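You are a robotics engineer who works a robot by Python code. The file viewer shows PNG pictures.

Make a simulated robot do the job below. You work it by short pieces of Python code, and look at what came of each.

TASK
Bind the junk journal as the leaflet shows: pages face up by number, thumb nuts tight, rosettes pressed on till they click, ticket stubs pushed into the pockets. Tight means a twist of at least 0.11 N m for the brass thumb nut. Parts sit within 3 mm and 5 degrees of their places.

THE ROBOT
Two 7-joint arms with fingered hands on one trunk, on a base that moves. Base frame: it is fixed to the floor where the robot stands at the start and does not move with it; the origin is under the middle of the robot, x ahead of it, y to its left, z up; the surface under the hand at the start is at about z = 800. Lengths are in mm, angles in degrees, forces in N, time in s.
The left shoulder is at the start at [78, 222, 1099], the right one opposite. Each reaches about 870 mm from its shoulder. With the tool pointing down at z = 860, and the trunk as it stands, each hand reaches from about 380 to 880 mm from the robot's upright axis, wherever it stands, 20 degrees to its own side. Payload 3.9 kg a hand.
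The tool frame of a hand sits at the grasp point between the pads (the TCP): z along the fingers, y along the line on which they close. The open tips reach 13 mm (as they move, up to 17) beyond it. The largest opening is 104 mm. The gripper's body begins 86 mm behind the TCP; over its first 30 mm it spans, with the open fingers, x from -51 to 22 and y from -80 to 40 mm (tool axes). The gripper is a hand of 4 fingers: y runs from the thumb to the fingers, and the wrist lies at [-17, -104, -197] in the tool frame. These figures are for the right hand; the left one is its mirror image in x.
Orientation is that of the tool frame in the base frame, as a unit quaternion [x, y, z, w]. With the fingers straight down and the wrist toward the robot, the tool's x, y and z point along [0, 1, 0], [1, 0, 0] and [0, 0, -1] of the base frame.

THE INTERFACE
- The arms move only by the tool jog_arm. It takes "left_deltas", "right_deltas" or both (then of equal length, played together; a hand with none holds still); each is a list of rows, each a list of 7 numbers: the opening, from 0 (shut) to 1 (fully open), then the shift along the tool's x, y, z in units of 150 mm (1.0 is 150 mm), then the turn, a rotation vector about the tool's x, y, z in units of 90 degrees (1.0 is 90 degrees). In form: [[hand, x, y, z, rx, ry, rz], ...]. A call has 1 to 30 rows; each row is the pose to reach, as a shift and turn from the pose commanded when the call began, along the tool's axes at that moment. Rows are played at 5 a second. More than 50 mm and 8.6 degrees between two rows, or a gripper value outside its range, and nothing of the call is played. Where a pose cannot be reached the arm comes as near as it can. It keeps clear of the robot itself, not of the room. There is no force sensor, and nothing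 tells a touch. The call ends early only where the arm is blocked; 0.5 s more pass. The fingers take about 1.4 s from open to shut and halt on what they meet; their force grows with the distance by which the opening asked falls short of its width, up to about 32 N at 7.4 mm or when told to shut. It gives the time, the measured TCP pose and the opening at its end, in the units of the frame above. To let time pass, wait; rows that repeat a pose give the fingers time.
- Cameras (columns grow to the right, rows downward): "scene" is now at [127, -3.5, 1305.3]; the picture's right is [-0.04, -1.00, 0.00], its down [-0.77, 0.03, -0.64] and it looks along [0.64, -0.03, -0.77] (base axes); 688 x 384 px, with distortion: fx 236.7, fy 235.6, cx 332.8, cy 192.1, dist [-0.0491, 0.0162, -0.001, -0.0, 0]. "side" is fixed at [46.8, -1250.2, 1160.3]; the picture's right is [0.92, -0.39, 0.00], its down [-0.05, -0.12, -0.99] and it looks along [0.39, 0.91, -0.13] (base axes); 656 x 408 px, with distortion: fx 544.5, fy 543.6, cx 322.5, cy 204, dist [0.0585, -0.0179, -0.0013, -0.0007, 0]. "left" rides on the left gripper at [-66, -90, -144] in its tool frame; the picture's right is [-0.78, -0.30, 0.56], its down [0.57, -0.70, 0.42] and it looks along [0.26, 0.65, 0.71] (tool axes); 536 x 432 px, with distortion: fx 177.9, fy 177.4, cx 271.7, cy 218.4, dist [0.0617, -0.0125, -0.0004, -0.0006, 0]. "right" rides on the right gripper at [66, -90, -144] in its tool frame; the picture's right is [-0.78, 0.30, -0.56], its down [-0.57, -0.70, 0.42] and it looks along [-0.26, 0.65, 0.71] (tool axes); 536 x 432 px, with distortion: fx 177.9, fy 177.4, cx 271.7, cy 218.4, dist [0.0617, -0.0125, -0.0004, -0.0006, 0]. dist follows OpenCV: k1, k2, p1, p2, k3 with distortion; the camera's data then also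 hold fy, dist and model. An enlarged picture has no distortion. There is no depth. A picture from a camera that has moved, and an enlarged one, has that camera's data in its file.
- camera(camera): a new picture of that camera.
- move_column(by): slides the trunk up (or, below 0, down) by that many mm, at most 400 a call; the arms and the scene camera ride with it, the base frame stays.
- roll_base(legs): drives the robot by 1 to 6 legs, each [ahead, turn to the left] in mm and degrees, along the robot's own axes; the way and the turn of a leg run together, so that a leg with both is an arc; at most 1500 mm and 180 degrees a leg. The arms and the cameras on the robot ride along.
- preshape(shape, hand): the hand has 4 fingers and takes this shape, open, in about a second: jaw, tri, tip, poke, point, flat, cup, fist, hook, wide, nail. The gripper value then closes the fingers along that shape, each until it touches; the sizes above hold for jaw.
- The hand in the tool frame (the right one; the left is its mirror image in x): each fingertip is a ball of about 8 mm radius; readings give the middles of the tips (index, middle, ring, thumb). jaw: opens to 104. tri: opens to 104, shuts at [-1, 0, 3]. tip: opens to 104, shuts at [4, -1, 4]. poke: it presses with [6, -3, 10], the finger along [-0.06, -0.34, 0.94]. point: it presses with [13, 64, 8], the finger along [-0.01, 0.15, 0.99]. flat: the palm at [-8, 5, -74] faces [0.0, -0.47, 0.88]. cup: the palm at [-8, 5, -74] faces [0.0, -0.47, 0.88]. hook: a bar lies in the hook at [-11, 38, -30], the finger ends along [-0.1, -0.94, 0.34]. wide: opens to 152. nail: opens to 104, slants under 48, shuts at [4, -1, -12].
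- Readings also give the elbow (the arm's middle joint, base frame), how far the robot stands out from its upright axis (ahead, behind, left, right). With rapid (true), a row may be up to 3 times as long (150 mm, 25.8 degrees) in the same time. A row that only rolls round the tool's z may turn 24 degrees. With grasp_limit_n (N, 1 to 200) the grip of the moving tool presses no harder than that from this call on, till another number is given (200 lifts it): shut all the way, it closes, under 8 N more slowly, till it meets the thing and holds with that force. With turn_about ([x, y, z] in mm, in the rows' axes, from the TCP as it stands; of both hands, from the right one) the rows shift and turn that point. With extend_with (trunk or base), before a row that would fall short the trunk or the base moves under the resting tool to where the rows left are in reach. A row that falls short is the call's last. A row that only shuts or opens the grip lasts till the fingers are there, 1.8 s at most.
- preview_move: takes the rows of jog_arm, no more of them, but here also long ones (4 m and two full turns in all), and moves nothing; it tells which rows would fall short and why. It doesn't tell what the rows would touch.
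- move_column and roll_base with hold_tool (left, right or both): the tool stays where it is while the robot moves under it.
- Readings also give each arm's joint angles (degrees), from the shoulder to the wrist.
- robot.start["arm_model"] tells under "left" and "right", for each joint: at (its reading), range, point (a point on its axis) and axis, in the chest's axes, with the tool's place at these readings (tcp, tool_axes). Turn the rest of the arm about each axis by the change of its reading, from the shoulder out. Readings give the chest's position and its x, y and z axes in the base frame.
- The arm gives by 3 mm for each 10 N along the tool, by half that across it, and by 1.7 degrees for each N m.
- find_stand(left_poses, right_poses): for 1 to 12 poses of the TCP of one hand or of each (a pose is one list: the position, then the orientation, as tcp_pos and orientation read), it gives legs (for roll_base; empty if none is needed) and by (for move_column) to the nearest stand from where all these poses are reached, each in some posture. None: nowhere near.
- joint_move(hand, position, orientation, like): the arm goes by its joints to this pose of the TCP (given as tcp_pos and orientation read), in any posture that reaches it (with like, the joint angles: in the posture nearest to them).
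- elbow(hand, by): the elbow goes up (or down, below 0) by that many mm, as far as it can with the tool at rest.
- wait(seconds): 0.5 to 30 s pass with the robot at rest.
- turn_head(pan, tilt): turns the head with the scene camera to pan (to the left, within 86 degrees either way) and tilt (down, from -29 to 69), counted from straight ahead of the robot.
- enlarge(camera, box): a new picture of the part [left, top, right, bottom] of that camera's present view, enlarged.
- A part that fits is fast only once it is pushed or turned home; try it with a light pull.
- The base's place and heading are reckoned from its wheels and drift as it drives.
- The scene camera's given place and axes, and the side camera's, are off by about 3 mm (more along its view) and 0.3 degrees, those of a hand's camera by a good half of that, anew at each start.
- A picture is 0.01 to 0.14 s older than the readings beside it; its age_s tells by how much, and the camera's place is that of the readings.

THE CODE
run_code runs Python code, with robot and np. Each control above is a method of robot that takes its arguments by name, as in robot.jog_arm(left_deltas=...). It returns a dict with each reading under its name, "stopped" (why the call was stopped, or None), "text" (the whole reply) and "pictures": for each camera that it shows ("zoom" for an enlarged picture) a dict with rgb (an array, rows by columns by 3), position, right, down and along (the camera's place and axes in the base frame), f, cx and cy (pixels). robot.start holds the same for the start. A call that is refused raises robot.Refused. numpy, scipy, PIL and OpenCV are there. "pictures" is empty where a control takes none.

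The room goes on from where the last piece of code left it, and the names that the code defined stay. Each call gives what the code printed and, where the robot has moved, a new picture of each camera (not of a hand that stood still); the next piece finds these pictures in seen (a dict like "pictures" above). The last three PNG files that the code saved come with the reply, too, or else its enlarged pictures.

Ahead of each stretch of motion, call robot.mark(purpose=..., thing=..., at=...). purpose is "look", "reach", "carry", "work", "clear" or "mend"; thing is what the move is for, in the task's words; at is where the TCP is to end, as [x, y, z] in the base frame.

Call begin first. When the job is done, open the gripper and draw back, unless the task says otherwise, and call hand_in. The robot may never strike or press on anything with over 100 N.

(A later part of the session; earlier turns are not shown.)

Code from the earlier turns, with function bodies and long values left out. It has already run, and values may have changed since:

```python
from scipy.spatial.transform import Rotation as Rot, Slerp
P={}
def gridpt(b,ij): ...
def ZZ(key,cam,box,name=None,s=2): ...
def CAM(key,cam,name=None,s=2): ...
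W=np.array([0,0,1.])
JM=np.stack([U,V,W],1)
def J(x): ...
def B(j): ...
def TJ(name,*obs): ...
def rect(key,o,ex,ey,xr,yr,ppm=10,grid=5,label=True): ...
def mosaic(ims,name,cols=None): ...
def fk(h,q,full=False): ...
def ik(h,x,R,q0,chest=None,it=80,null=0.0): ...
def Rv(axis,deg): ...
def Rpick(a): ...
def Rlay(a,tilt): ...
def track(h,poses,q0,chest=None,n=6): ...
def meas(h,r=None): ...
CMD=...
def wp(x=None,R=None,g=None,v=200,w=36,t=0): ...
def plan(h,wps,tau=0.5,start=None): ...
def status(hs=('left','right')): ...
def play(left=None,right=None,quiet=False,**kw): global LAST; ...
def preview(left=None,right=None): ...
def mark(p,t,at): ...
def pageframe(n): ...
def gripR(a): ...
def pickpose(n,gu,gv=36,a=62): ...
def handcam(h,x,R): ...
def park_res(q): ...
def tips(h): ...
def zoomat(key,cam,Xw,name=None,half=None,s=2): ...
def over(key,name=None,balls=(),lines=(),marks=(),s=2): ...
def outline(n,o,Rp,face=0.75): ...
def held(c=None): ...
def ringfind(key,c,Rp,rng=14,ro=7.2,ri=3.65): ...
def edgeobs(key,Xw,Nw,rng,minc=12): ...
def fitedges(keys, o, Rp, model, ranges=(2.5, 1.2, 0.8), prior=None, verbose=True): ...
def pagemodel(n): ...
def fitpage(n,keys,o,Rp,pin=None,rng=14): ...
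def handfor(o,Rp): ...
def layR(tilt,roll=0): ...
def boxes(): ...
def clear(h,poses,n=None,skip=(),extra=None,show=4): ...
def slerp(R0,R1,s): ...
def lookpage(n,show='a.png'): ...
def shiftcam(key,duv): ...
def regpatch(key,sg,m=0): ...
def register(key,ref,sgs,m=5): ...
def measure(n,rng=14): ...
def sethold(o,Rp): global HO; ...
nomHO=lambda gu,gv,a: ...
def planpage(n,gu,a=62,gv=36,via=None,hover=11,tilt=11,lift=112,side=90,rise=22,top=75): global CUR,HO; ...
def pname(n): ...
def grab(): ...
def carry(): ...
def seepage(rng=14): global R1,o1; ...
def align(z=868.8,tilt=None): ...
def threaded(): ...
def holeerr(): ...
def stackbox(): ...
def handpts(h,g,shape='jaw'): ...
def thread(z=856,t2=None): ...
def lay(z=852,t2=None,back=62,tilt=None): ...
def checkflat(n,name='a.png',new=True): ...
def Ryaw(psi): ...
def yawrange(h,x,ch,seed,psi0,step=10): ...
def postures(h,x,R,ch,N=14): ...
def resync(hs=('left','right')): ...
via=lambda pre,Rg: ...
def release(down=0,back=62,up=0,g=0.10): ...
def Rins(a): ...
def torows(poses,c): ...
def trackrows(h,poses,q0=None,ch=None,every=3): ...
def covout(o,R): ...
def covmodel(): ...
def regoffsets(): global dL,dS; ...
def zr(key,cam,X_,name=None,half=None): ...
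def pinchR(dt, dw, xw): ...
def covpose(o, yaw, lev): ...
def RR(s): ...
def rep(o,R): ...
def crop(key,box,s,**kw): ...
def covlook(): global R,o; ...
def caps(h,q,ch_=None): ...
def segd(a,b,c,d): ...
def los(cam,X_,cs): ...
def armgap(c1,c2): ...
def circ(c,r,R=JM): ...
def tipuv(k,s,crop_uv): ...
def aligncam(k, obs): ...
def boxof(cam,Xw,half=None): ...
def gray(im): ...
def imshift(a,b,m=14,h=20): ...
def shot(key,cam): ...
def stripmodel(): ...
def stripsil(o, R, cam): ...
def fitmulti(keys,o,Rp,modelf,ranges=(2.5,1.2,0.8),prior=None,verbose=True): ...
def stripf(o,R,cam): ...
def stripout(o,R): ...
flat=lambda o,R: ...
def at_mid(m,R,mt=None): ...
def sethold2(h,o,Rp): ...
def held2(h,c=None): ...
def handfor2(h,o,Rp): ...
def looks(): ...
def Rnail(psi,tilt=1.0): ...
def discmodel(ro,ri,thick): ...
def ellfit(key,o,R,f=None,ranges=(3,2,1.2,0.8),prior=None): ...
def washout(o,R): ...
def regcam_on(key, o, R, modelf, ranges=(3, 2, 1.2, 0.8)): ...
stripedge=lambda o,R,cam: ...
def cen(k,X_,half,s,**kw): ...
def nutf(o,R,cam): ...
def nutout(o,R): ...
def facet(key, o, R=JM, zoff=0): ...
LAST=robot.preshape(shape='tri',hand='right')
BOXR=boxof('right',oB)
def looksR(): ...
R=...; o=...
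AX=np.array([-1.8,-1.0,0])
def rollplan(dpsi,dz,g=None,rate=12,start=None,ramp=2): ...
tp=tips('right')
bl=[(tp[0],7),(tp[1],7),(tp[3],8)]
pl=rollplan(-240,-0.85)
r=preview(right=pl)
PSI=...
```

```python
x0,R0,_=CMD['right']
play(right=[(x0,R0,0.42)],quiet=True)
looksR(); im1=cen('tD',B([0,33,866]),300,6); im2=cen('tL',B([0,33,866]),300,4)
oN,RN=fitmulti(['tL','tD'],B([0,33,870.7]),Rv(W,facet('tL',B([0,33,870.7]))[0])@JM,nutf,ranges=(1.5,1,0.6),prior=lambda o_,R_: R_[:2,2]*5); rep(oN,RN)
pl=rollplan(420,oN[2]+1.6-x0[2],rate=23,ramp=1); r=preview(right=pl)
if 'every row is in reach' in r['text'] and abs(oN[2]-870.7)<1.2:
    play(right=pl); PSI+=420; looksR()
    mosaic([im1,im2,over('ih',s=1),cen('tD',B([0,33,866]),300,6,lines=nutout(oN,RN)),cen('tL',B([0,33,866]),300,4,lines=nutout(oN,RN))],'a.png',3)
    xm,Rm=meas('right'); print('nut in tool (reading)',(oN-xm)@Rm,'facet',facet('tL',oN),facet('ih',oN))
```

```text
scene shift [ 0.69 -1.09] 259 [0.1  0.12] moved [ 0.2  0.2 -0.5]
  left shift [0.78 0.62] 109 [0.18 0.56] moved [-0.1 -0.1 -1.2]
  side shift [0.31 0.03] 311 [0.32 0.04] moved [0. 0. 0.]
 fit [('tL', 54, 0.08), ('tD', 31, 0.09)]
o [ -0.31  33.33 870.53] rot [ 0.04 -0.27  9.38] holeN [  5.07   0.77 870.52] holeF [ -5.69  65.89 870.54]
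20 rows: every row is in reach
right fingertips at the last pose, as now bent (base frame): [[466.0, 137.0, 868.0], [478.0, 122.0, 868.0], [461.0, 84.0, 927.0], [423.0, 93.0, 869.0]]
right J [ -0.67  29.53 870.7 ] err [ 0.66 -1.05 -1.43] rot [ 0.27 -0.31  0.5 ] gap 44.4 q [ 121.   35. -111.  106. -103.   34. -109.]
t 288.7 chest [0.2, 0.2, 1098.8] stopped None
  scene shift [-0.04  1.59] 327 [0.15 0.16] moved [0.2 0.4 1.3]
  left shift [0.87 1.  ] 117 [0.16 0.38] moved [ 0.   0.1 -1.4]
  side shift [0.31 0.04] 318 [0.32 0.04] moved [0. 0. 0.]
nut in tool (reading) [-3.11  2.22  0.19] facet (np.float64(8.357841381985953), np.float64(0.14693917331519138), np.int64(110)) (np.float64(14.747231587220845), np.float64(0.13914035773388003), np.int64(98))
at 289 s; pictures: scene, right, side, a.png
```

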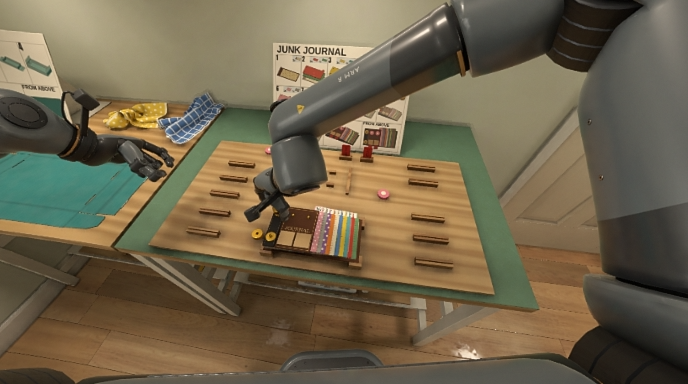

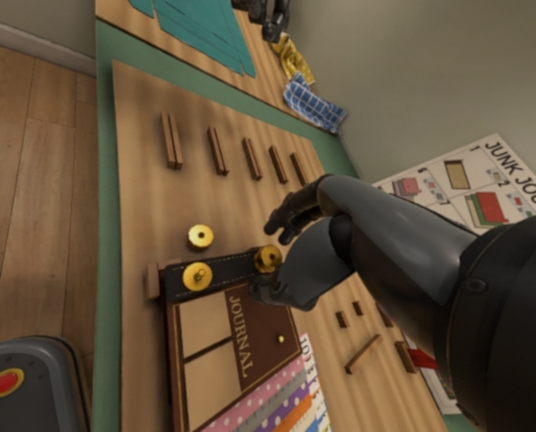

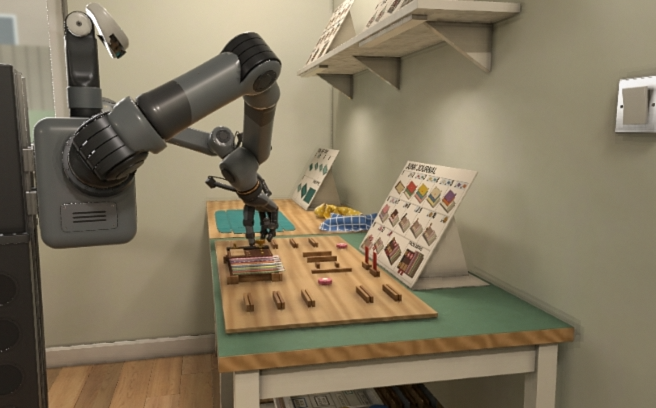

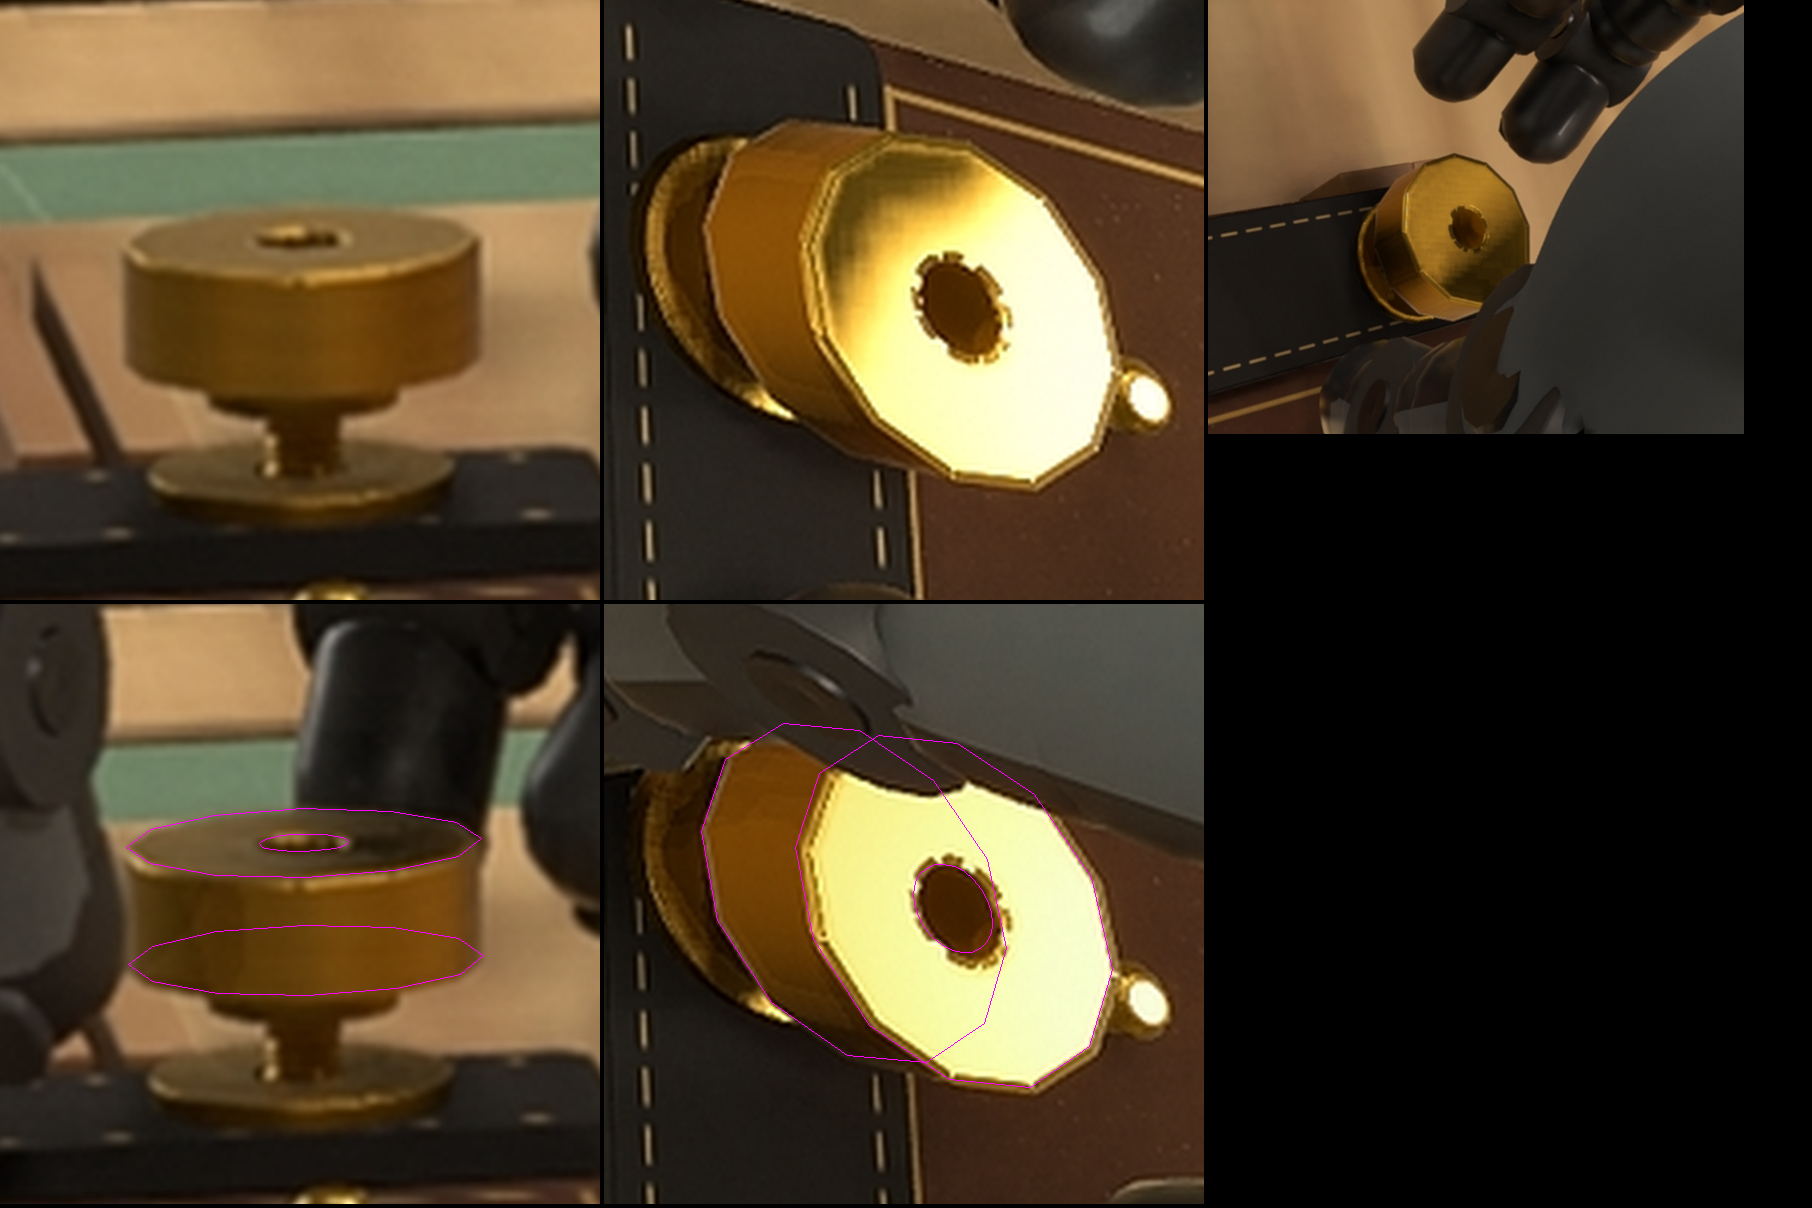

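```python
x0,R0,_=CMD['right']
play(right=[(x0,R0,0.0)],grasp_limit_n=15); print(LAST['right_fingertips']); ZZ('ih0','right',BOXR)
pl=rollplan(-300,-3.4); play(right=pl); PSI-=300
print(LAST['right_fingertips']); looksR()
mosaic([cen('tD',B([0,33,862]),300,6,lines=nutout(oN,RN)),cen('tL',B([0,33,862]),300,4,lines=nutout(oN,RN)),over('ih0',s=1),over('ih',s=1)],'a.png',2)
```

```text
right J [ -1.14  29.85 870.2 ] err [ 0.19 -0.73 -1.93] rot [ 0.19 -0.17  0.2 ] gap 16.4 q [ 121.   35. -111.  106. -103.   34. -109.]
t 290.6 chest [0.3, 0.3, 1098.8] stopped None
[[8.2, 12.5, 3.4], [-10.1, 15.0, 3.1], [-30.2, -7.3, -58.1], [0.4, -17.8, 1.9]]
right J [  0.49  28.22 869.6 ] err [ 0.26 -1.02  0.87] rot [-0.25  0.05  0.21] gap 15.4 q [ 107.   40. -115.   96.  -25.   30.  114.]
t 296.4 chest [-1.0, -0.7, 1097.7] stopped None
[[8.2, 12.8, 4.0], [-10.1, 15.0, 3.1], [-30.1, -3.6, -65.3], [-0.9, -18.2, 1.3]]
  scene shift [ 0.12 -1.03] 328 [0.32 0.37] moved [-0.2  0.5  0.3]
  left shift [-0.77 -0.47] 126 [0.42 0.46] moved [-0.5  0.3 -1. ]
  side shift [ 0.   -0.05] 321 [0.14 0.08] moved [0. 0. 0.]
at 296 s; pictures: scene, right, side, a.png
```

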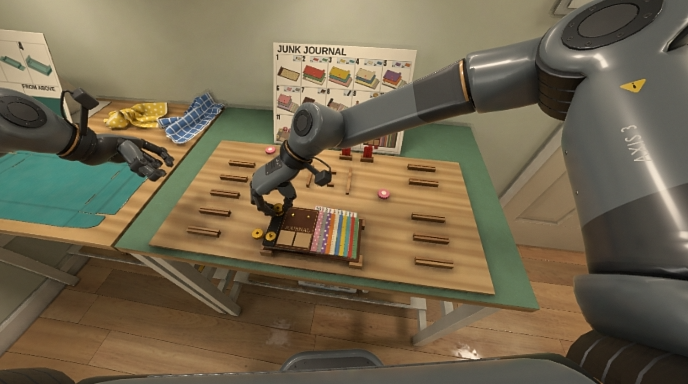

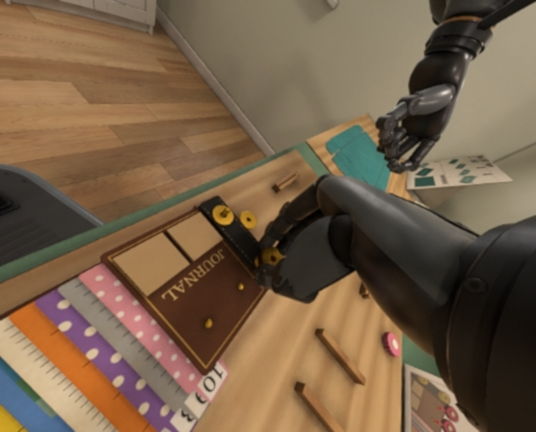

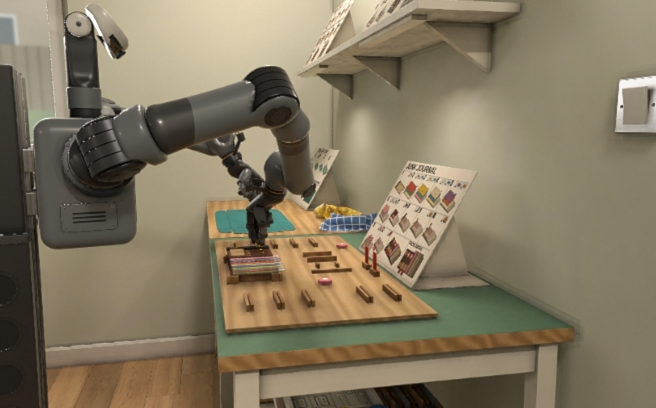

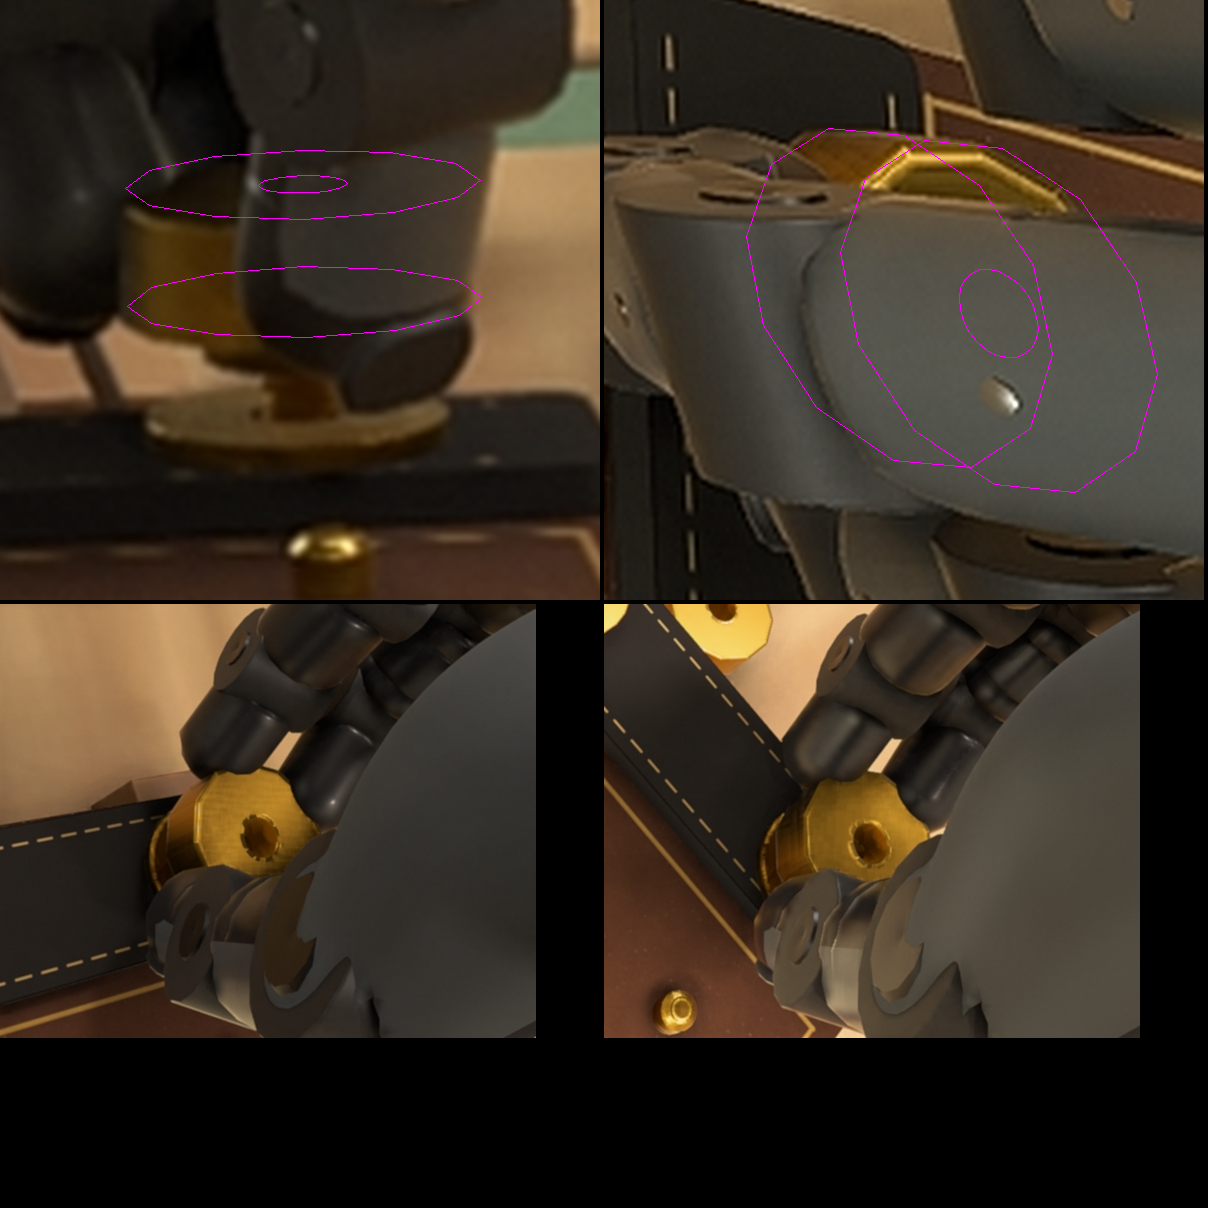

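```python
pl=rollplan(-120,+2.0); play(right=pl); PSI-=120
x0,R0,_=CMD['right']; print(LAST['right_fingertips']); ZZ('ih1','right',BOXR)
play(right=[(x0,R0,0.42)],quiet=True)
def nutlook(s,z):
    looksR(); o=B([0,s,z]); a=facet('tL',o)[0]
    o,R=fitmulti(['tL','tD'],o,Rv(W,a)@JM,nutf,ranges=(2,1.2,0.6),prior=lambda o_,R_: R_[:2,2]*50)
    print('nut',J(o),'facet',round(facet('tL',o)[0],1),round(np.degrees(Rot.from_matrix(JM.T@R).as_rotvec())[2],1)); return o,R
oN,RN=nutlook(33,869.3)
mosaic([cen('tD',B([0,33,862]),300,6,lines=nutout(oN,RN)),cen('tL',B([0,33,862]),300,4,lines=nutout(oN,RN)),over('ih1',s=1)],'a.png',3)
```

```text
right J [ -1.71  31.77 868.8 ] err [-0.76 -0.83 -1.93] rot [-0.08 -0.24  0.28] gap 15.4 q [ 112.   22. -101.  115.   74.  -84.  139.]
t 300.6 chest [0.2, 1.4, 1096.6] stopped None
[[8.3, 12.9, 4.0], [-11.3, 15.6, 4.2], [-30.1, -3.6, -65.3], [0.8, -17.5, 2.1]]
  scene shift [0.88 0.22] 248 [0.28 0.18] moved [ 0.2  0.2 -0.1]
  left shift [0.82 1.94] 108 [0.57 0.82] moved [ 0.  -0.2 -1.1]
  side shift [-0.02  0.08] 294 [0.27 0.08] moved [0. 0. 0.]
 fit [('tL', 53, 0.15), ('tD', 40, 0.09)]
nut [ -0.28  32.83 869.33] facet 12.0 12.1
at 302 s; pictures: scene, right, side, a.png
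```

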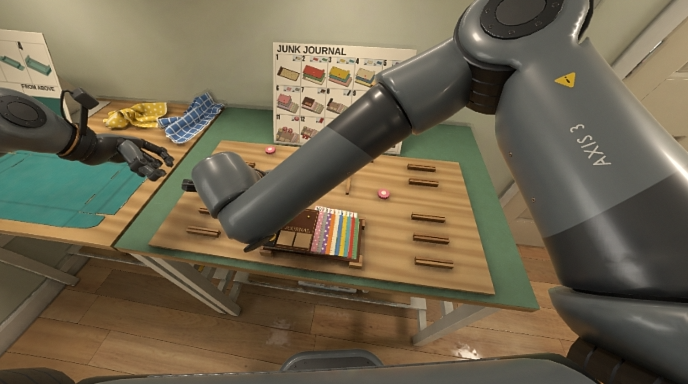

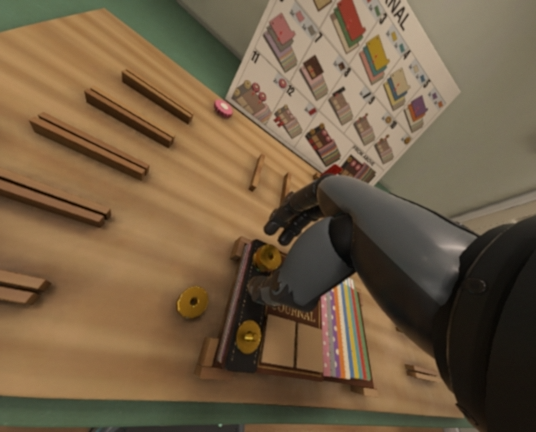

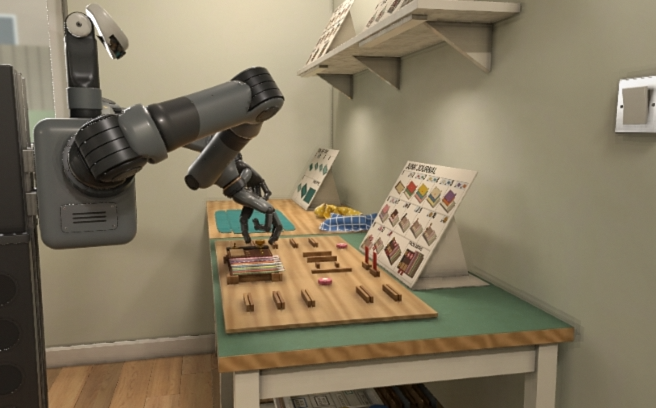

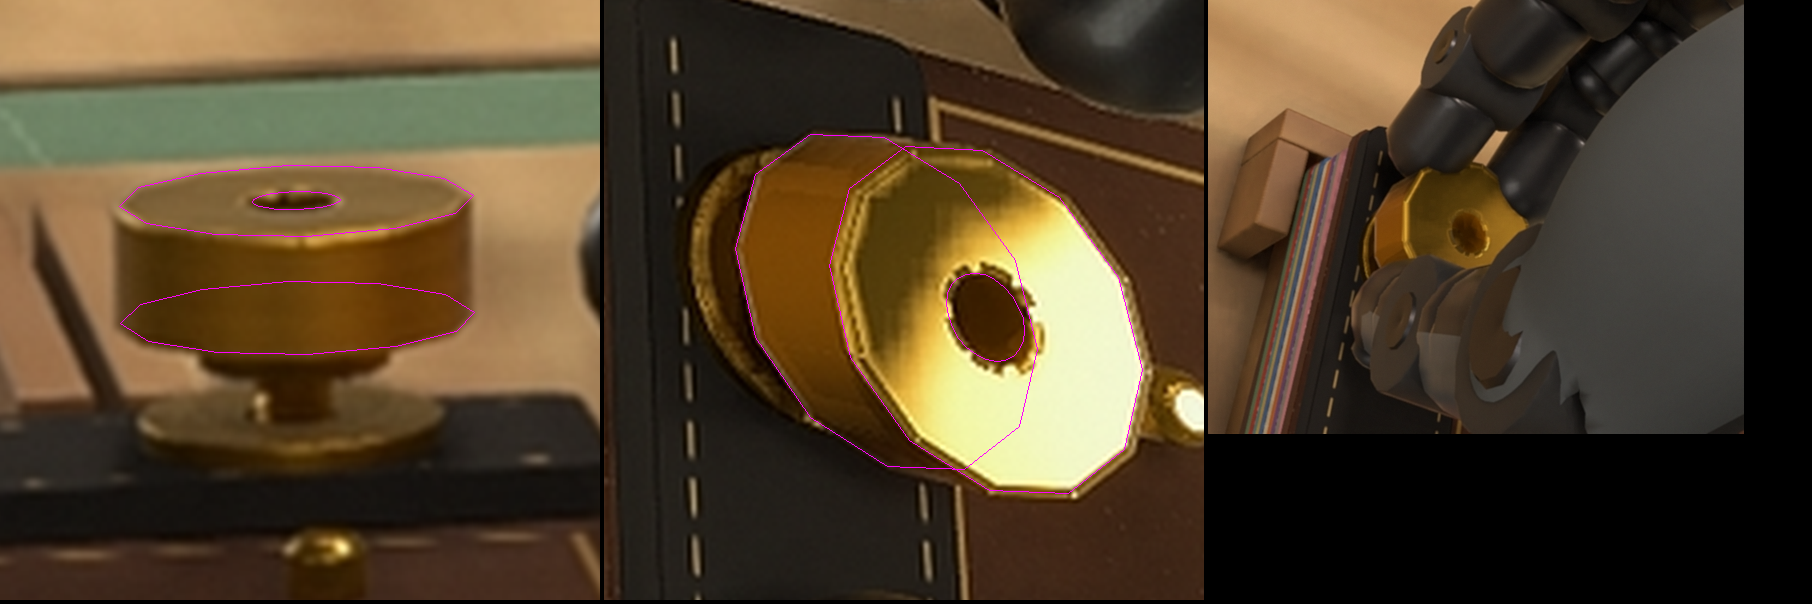

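```python
def stroke(s,oN,back,turn,F=15,rate=15,opn=True):
    global PSI
    x0,R0,_=CMD['right']
    if back: play(right=rollplan(back,oN[2]+ZOFF-x0[2],rate=23.3,ramp=1),quiet=True); PSI+=back
    x0,R0,_=CMD['right']
    play(right=[(x0,R0,0.0)],grasp_limit_n=F,quiet=True); ZZ('ih0','right',BOXR)
    play(right=rollplan(-turn,-turn/360,rate=rate)); PSI-=turn; print(LAST['right_fingertips']); ZZ('ih1','right',BOXR)
    if opn:
        x0,R0,_=CMD['right']; play(right=[(x0,R0,0.40)],quiet=True)
ZOFF=1.8
mark('work','thumb nut',B([0,33,868]))
ims=[]
for k in range(3):
    z0=oN[2]; stroke(33,oN,420,420); oN,RN=nutlook(33,z0-1.17)
    ims+=[cen('tD',B([0,33,862]),250,5),over('ih0',s=1),over('ih1',s=1)]
    if abs(z0-oN[2]-1.17)>0.45: print('unexpected descent'); break
mosaic(ims,'a.png',3)
```

```text
right J [ -1.31  32.36 868.9 ] err [-0.36 -0.24 -1.06] rot [ 0.08  0.08 41.42] gap 15.5 q [ 152.   13. -138.  123.   43.  -19.  152.]
t 314.7 chest [0.3, 1.3, 1097.0] stopped None
[[8.0, 14.3, 3.6], [-10.5, 15.2, 4.3], [-29.5, -5.5, -63.9], [1.8, -19.3, 2.7]]
  scene shift [-0.16 -0.32] 307 [0.22 0.29] moved [ 0.1  0.2 -0.3]
  left shift [0.03 0.94] 102 [0.21 0.38] moved [ 0.  -0.2 -1.1]
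  side shift [-0.04  0.02] 304 [0.12 0.04] moved [0. 0. 0.]
 fit [('tL', 55, 0.1), ('tD', 51, 0.1)]
nut [ -0.13  33.31 868.25] facet 2.5 2.5
right J [ -2.02  30.19 869.8 ] err [-1.06 -2.41  0.92] rot [ 0.08  0.08 50.29] gap 15.6 q [ 152.   13. -144.  118.   12.  -11.  174.]
t 328.7 chest [0.2, 1.4, 1097.4] stopped None
[[7.7, 11.2, 3.9], [-10.7, 15.8, 3.6], [-29.7, -4.0, -64.4], [0.1, -18.2, 3.1]]
  scene shift [-0.34  0.57] 327 [0.24 0.29] moved [0.2 0.1 0.1]
  left shift [-0.05  1.43] 102 [0.16 0.33] moved [ 0.1 -0.3 -1.1]
  side shift [-0.1   0.03] 309 [0.14 0.04] moved [0. 0. 0.]
 fit [('tL', 53, 0.14), ('tD', 51, 0.09)]
nut [ -0.17  33.4  867.16] facet 3.1 3.1
right J [ -1.05  30.47 868.1 ] err [-0.1  -2.13  0.3 ] rot [-0.08  0.08 50.71] gap 0.0 q [ 152.   13. -144.  118.   11.  -11.  174.]
t 343.4 chest [0.2, 0.0, 1098.1] stopped None
[[6.9, 4.5, 3.9], [-11.1, 5.5, 2.0], [-29.6, -3.9, -65.1], [-0.7, -2.6, 2.1]]
  scene shift [1.89 1.74] 17 [0.26 0.07] moved [ 0.1  0.2 -0.1]
  left shift [4.33 5.64] 20 [0.62 0.32] moved [-0.3 -0.1 -1.3]
  side shift [-0.07  0.01] 87 [0.09 0.04] moved [0. 0. 0.]
 fit [('tL', 16, 0.25), ('tD', 6, 0.09)]
nut [  2.04  33.28 866.26] facet 21.1 13.3
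at 346 s; pictures: scene, right, side, a.png
```

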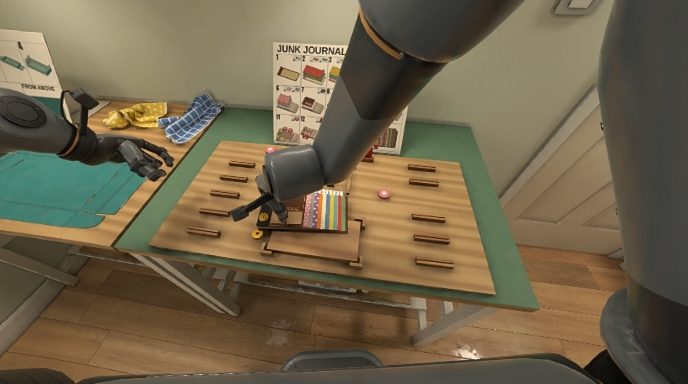

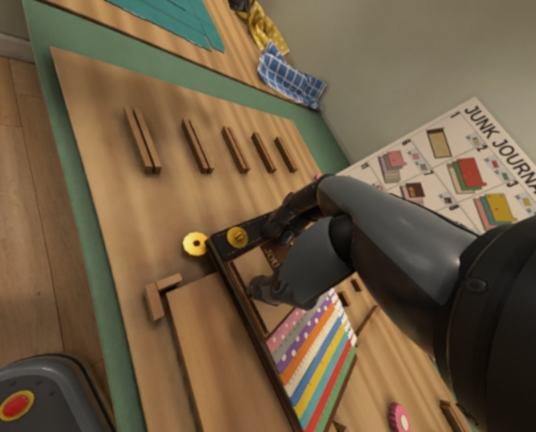

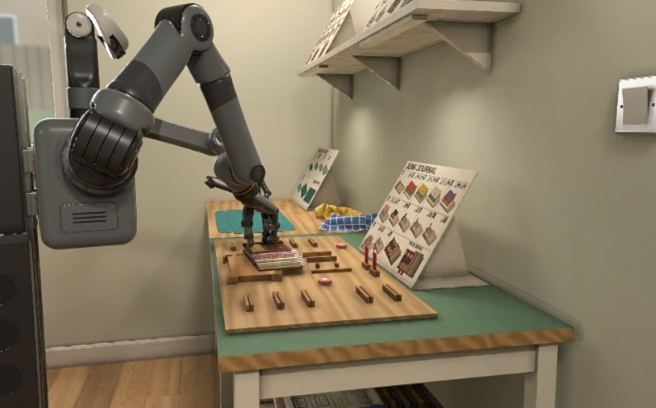

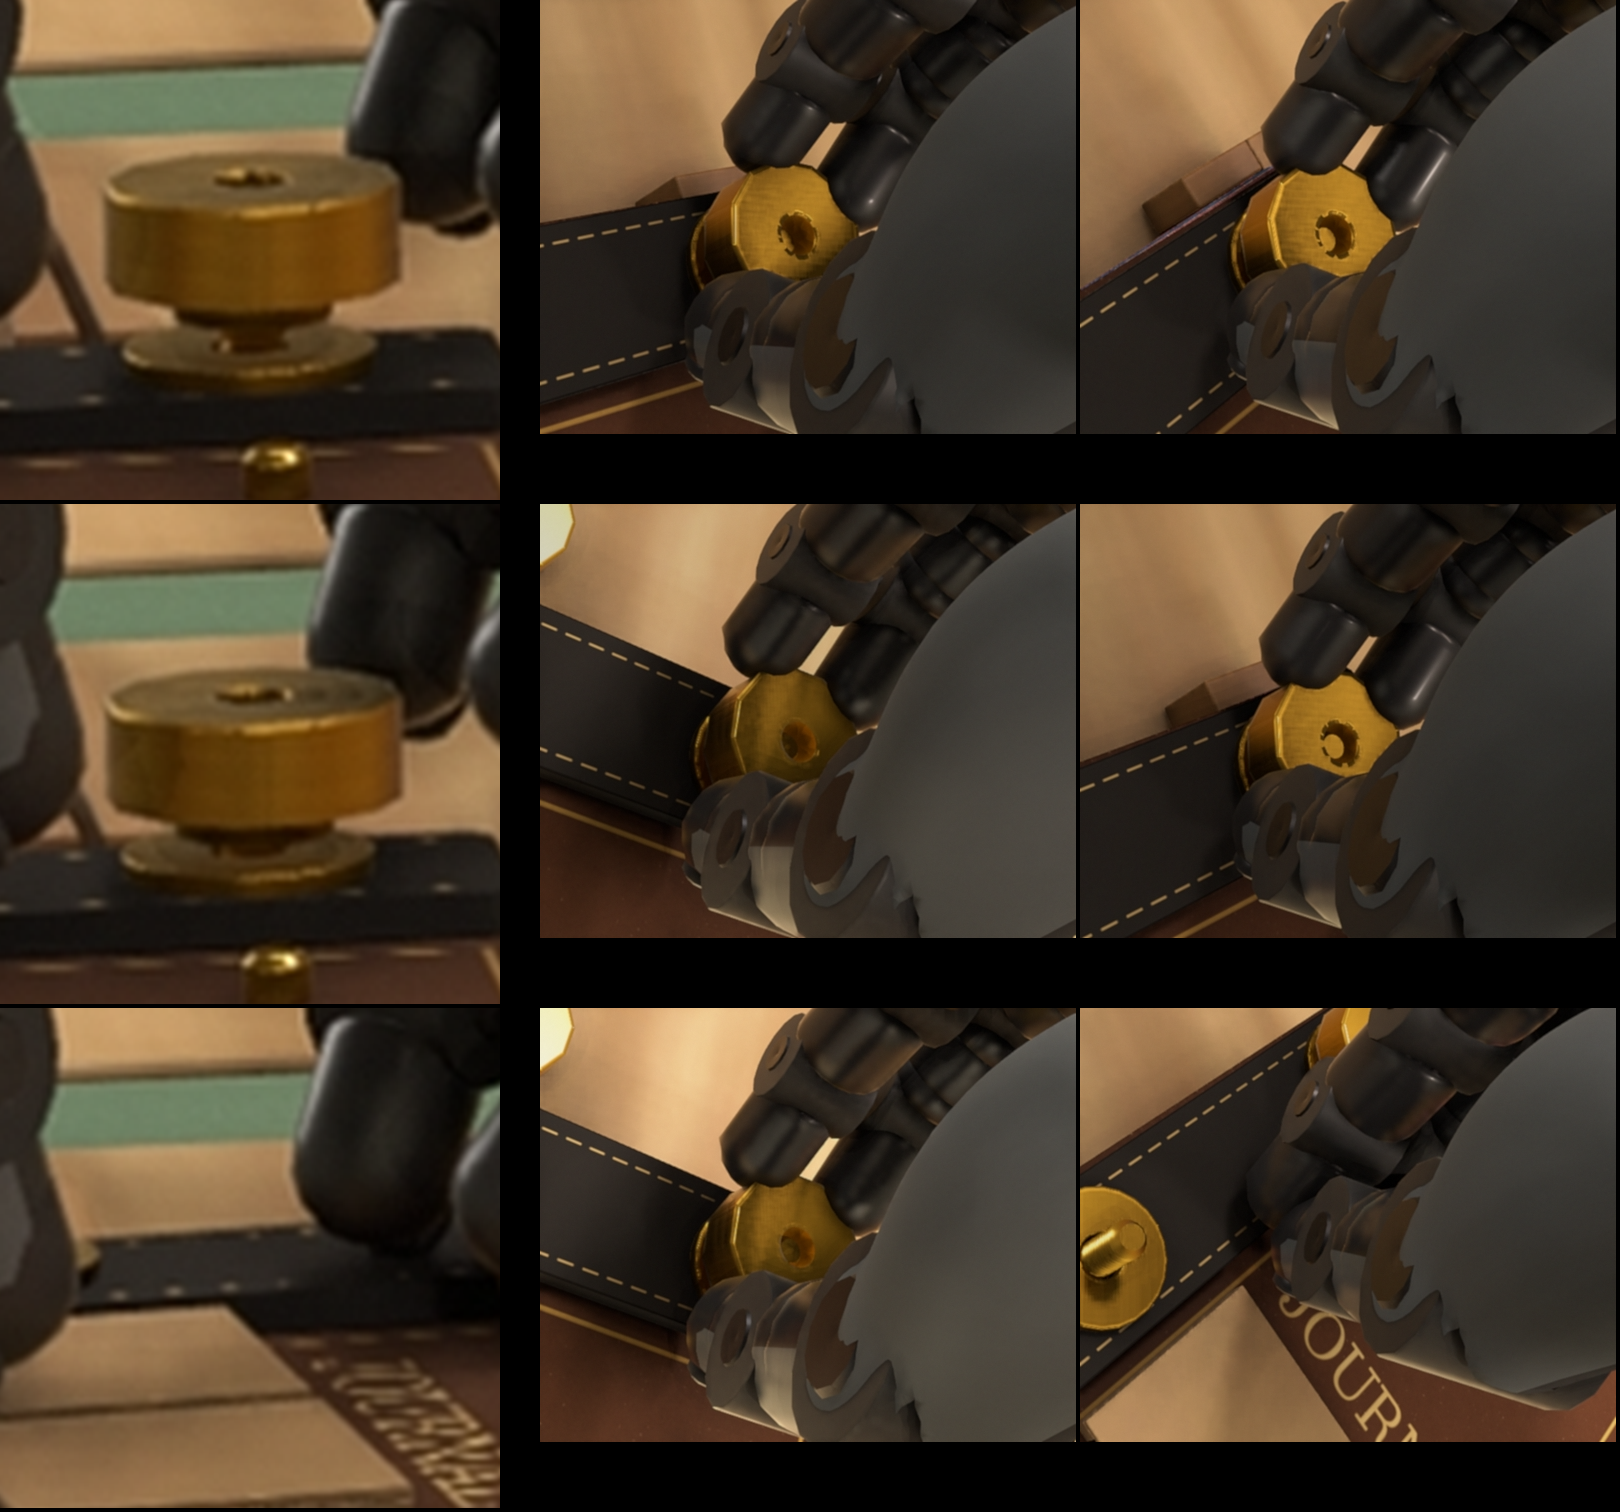

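```python
print(LAST['text'])
Xj=[B([-60,-80,812]),B([-60,130,870]),B([230,130,870]),B([230,-80,812])]
zr('mS','scene',Xj,'a.png'); zoomat('mD','side',Xj,'b.png'); zoomat('mL','left',[B([-70,-70,812]),B([-70,120,812]),B([60,120,870]),B([60,-60,830])],'c.png')
```

```text
clock: 345.6
left_tcp_pos: [502.4, 344.9, 940.4]
left_orientation: [0.488, 0.807, -0.313, 0.116]
left_finger_gap: 32.4
left_shape: nail
left_fingertips: [[-8.8, 22.9, -11.2], [10.8, -2.8, -45.8], [29.5, -6.9, -53.4], [-1.0, -25.1, -13.7]]
left_joint angles: [93.1, 112.0, -108.2, 103.2, -55.1, 47.8, -148.8]
left_elbow: [96.7, 497.9, 1199.1]
right_tcp_pos: [447.5, 112.2, 868.1]
right_orientation: [0.511, 0.859, -0.001, -0.001]
right_finger_gap: 42.0
right_shape: tri
right_fingertips: [[9.0, 28.8, 5.0], [-10.7, 28.6, 3.9], [-29.7, -6.4, -54.0], [-0.5, -30.2, 1.8]]
right_joint angles: [151.4, 13.0, -143.6, 118.3, 11.2, -10.7, 173.5]
right_elbow: [239.0, -104.1, 1353.2]
right joints allow a turn about the tool's z of: [0.0, -360.0]
trunk travel left (down, up): [-550.0, 390.0]
robot x, y, heading: [4.3, 0.7, 0.1]
stands out: [572.0, 235.0, 574.0, 288.0]
chest position: [0.2, -0.1, 1098.1]
chest axes: [[1.0, -0.0003, -0.0001], [0.0003, 1.0, -0.0002], [0.0001, 0.0002, 1.0]]
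head pan, tilt: [-2.5, 50.1]
at 346 s; pictures: a.png, b.png, c.png
```

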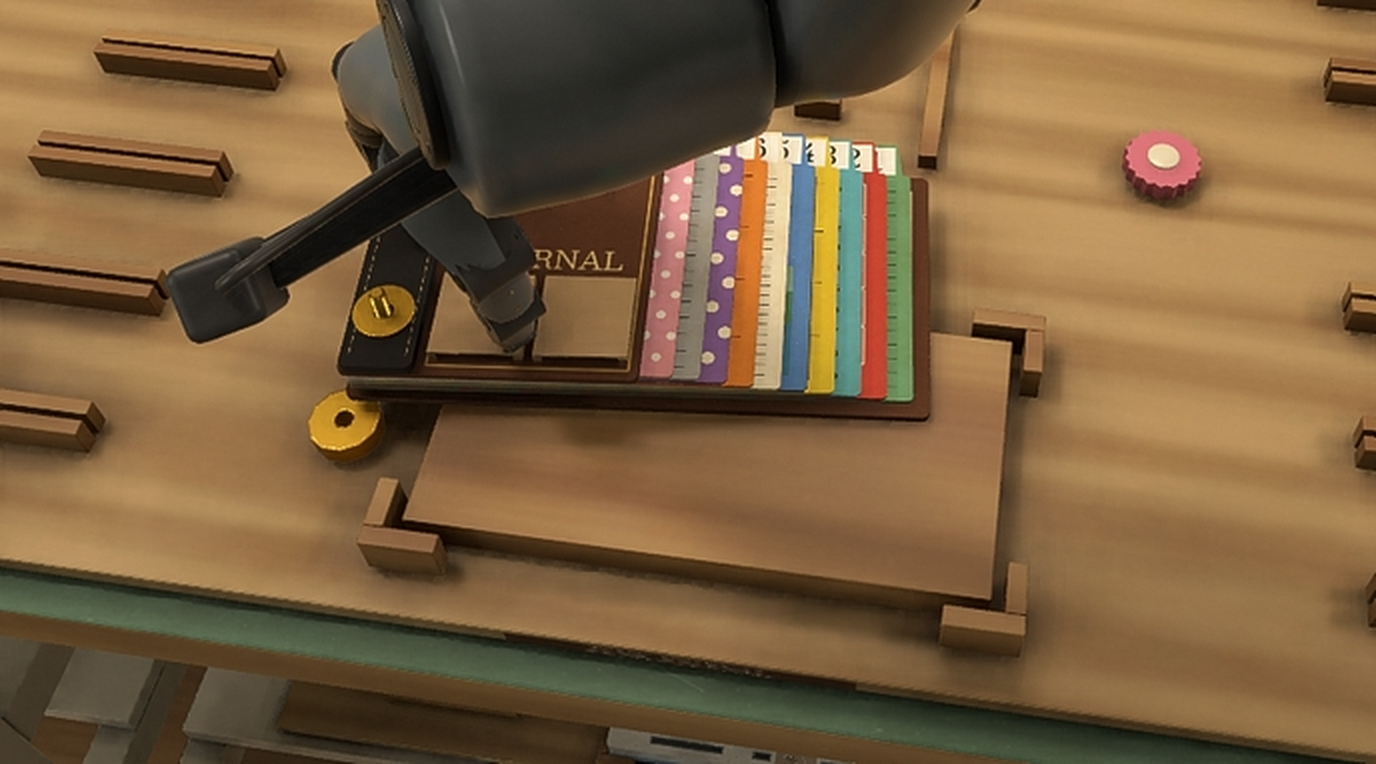

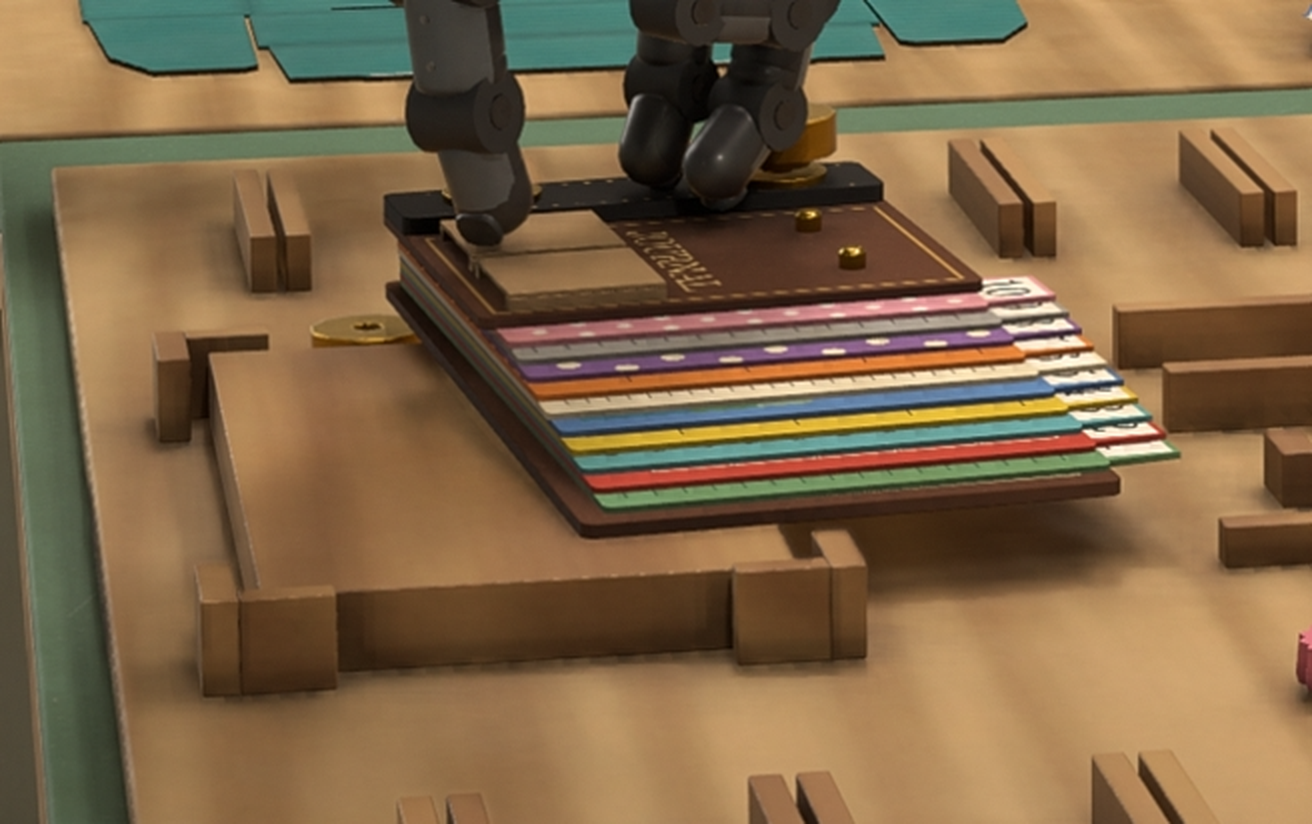

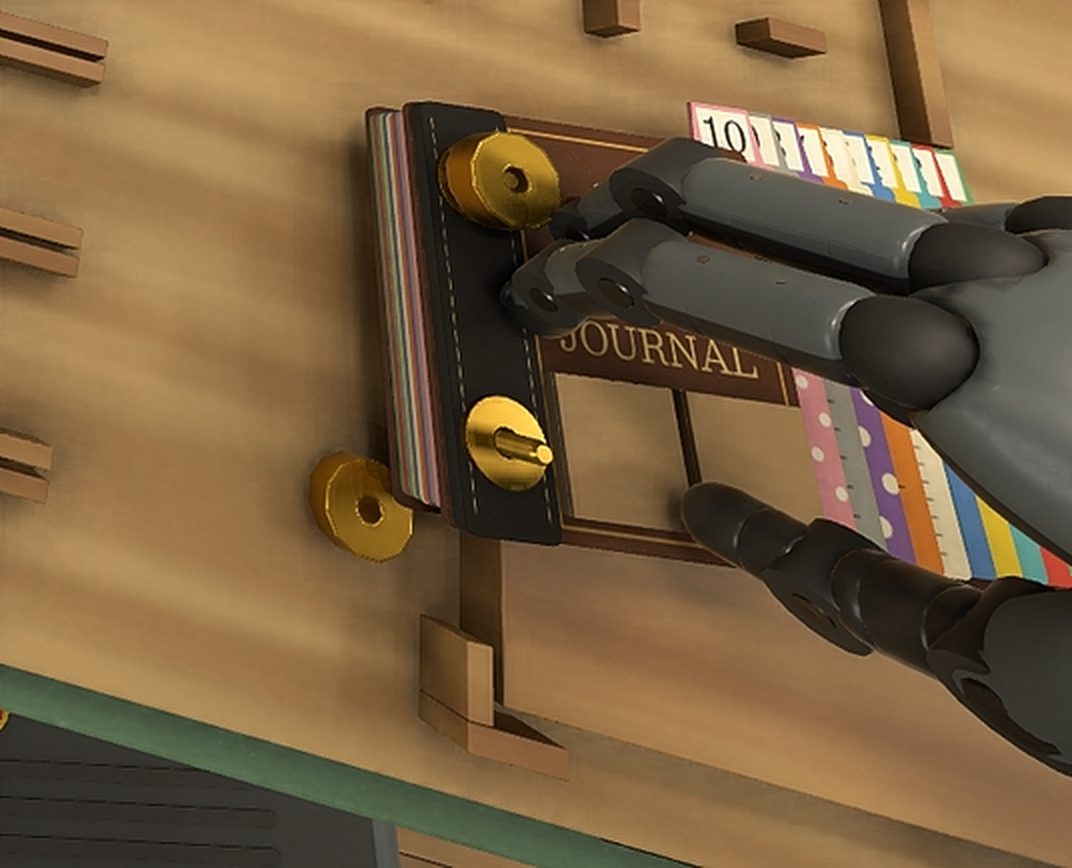

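```python
resync(['right']); CMD['right'][2]=0.40
# far nut top, near post tip
zoomat('mL2','left',[B([-55,0,850]),B([-55,110,850]),B([10,110,870]),B([10,0,850])],'c.png')
a=TJ('near tip',(P['mS'],(376,294)),(P['mL'],(545,452)))
b=TJ('board NR top',(P['mS'],(929,416)),(P['mD'],(585,526)))
c=TJ('board FR top',(P['mS'],(928,179)),(P['mD'],(1119,481)))
d=TJ('cover NR',(P['mS'],(637,376)),(P['mD'],(483,317)))
e=TJ('strip NL',(P['mS'],(337,369)),(P['mD'],(384,196)),(P['mL'],(463,540)))
f=TJ('board NL',(P['mS'],(346,391)),(P['mD'],(386,284)))
for nm,u1,u2 in (('plat NL',(403,519),(208,352)),('plat NR',(992,599),(259,590)),('plat FR',(1011,341),(799,564)),('blkNR out',(1023,624),(199,601)),('blkFR out',(1047,316),(866,563)),('blkFR legend',(973,311),(846,530)),('blkNR legend',(941,613),(195,567)),('blkNL out',(359,540),(152,333))):
    TJ(nm,(P['mS'],u1),(P['mD'],u2))
mosaic([rect('mS',B([0,0,831.5]),JM[:,0],JM[:,1],(160,220),(30,80),10,5),rect('mS',B([0,0,831.5]),JM[:,0],JM[:,1],(160,220),(-75,-25),10,5),rect('mS',B([0,0,831.5]),JM[:,0],JM[:,1],(-35,25),(-75,-25),10,5),rect('mL',B([0,0,831.5]),JM[:,0],JM[:,1],(-35,25),(-75,-25),10,5)],'a.png',2)
```

```text
near tip J [-29.93  11.76 868.04] B [435.33 143.77 868.04] [0.4 0.4]
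board NR top J [165.85  12.47 830.94] B [399.34 -48.68 830.94] [0.13 0.13]
board FR top J [154.01 120.18 831.22] B [507.36 -57.22 831.22] [0.27 0.27]
cover NR J [ 63.62   2.14 850.  ] B [408.35  53.68 850.  ] [0.36 0.36]
strip NL J [-39.49 -12.32 854.48] B [413.46 157.67 854.48] [0.37 1.23 1.29]
board NL J [-41.79 -10.32 834.53] B [415.87 159.56 834.53] [0.68 0.68]
plat NL J [ -7.81 -51.91 828.51] B [368.65 133.97 828.51] [0.03 0.03]
plat NR J [193.56 -51.71 829.25] B [331.11 -63.87 829.25] [0.03 0.03]
plat FR J [192.64  50.45 828.14] B [431.63 -82.11 828.14] [0.11 0.11]
blkNR out J [204.15 -61.64 831.4 ] B [319.36 -72.41 831.4 ] [1.83 1.83]
blkFR out J [205.08  61.61 830.98] B [440.26 -96.42 830.98] [0.12 0.12]
blkFR legend J [177.44  61.23 829.94] B [445.07 -69.2  829.94] [0.67 0.67]
blkNR legend J [177.54 -61.36 830.77] B [324.63 -46.32 830.77] [1.68 1.68]
blkNL out J [-18.95 -63.03 830.96] B [359.8  147.   830.96] [0.48 0.48]
at 346 s; pictures: c.png, a.png
```

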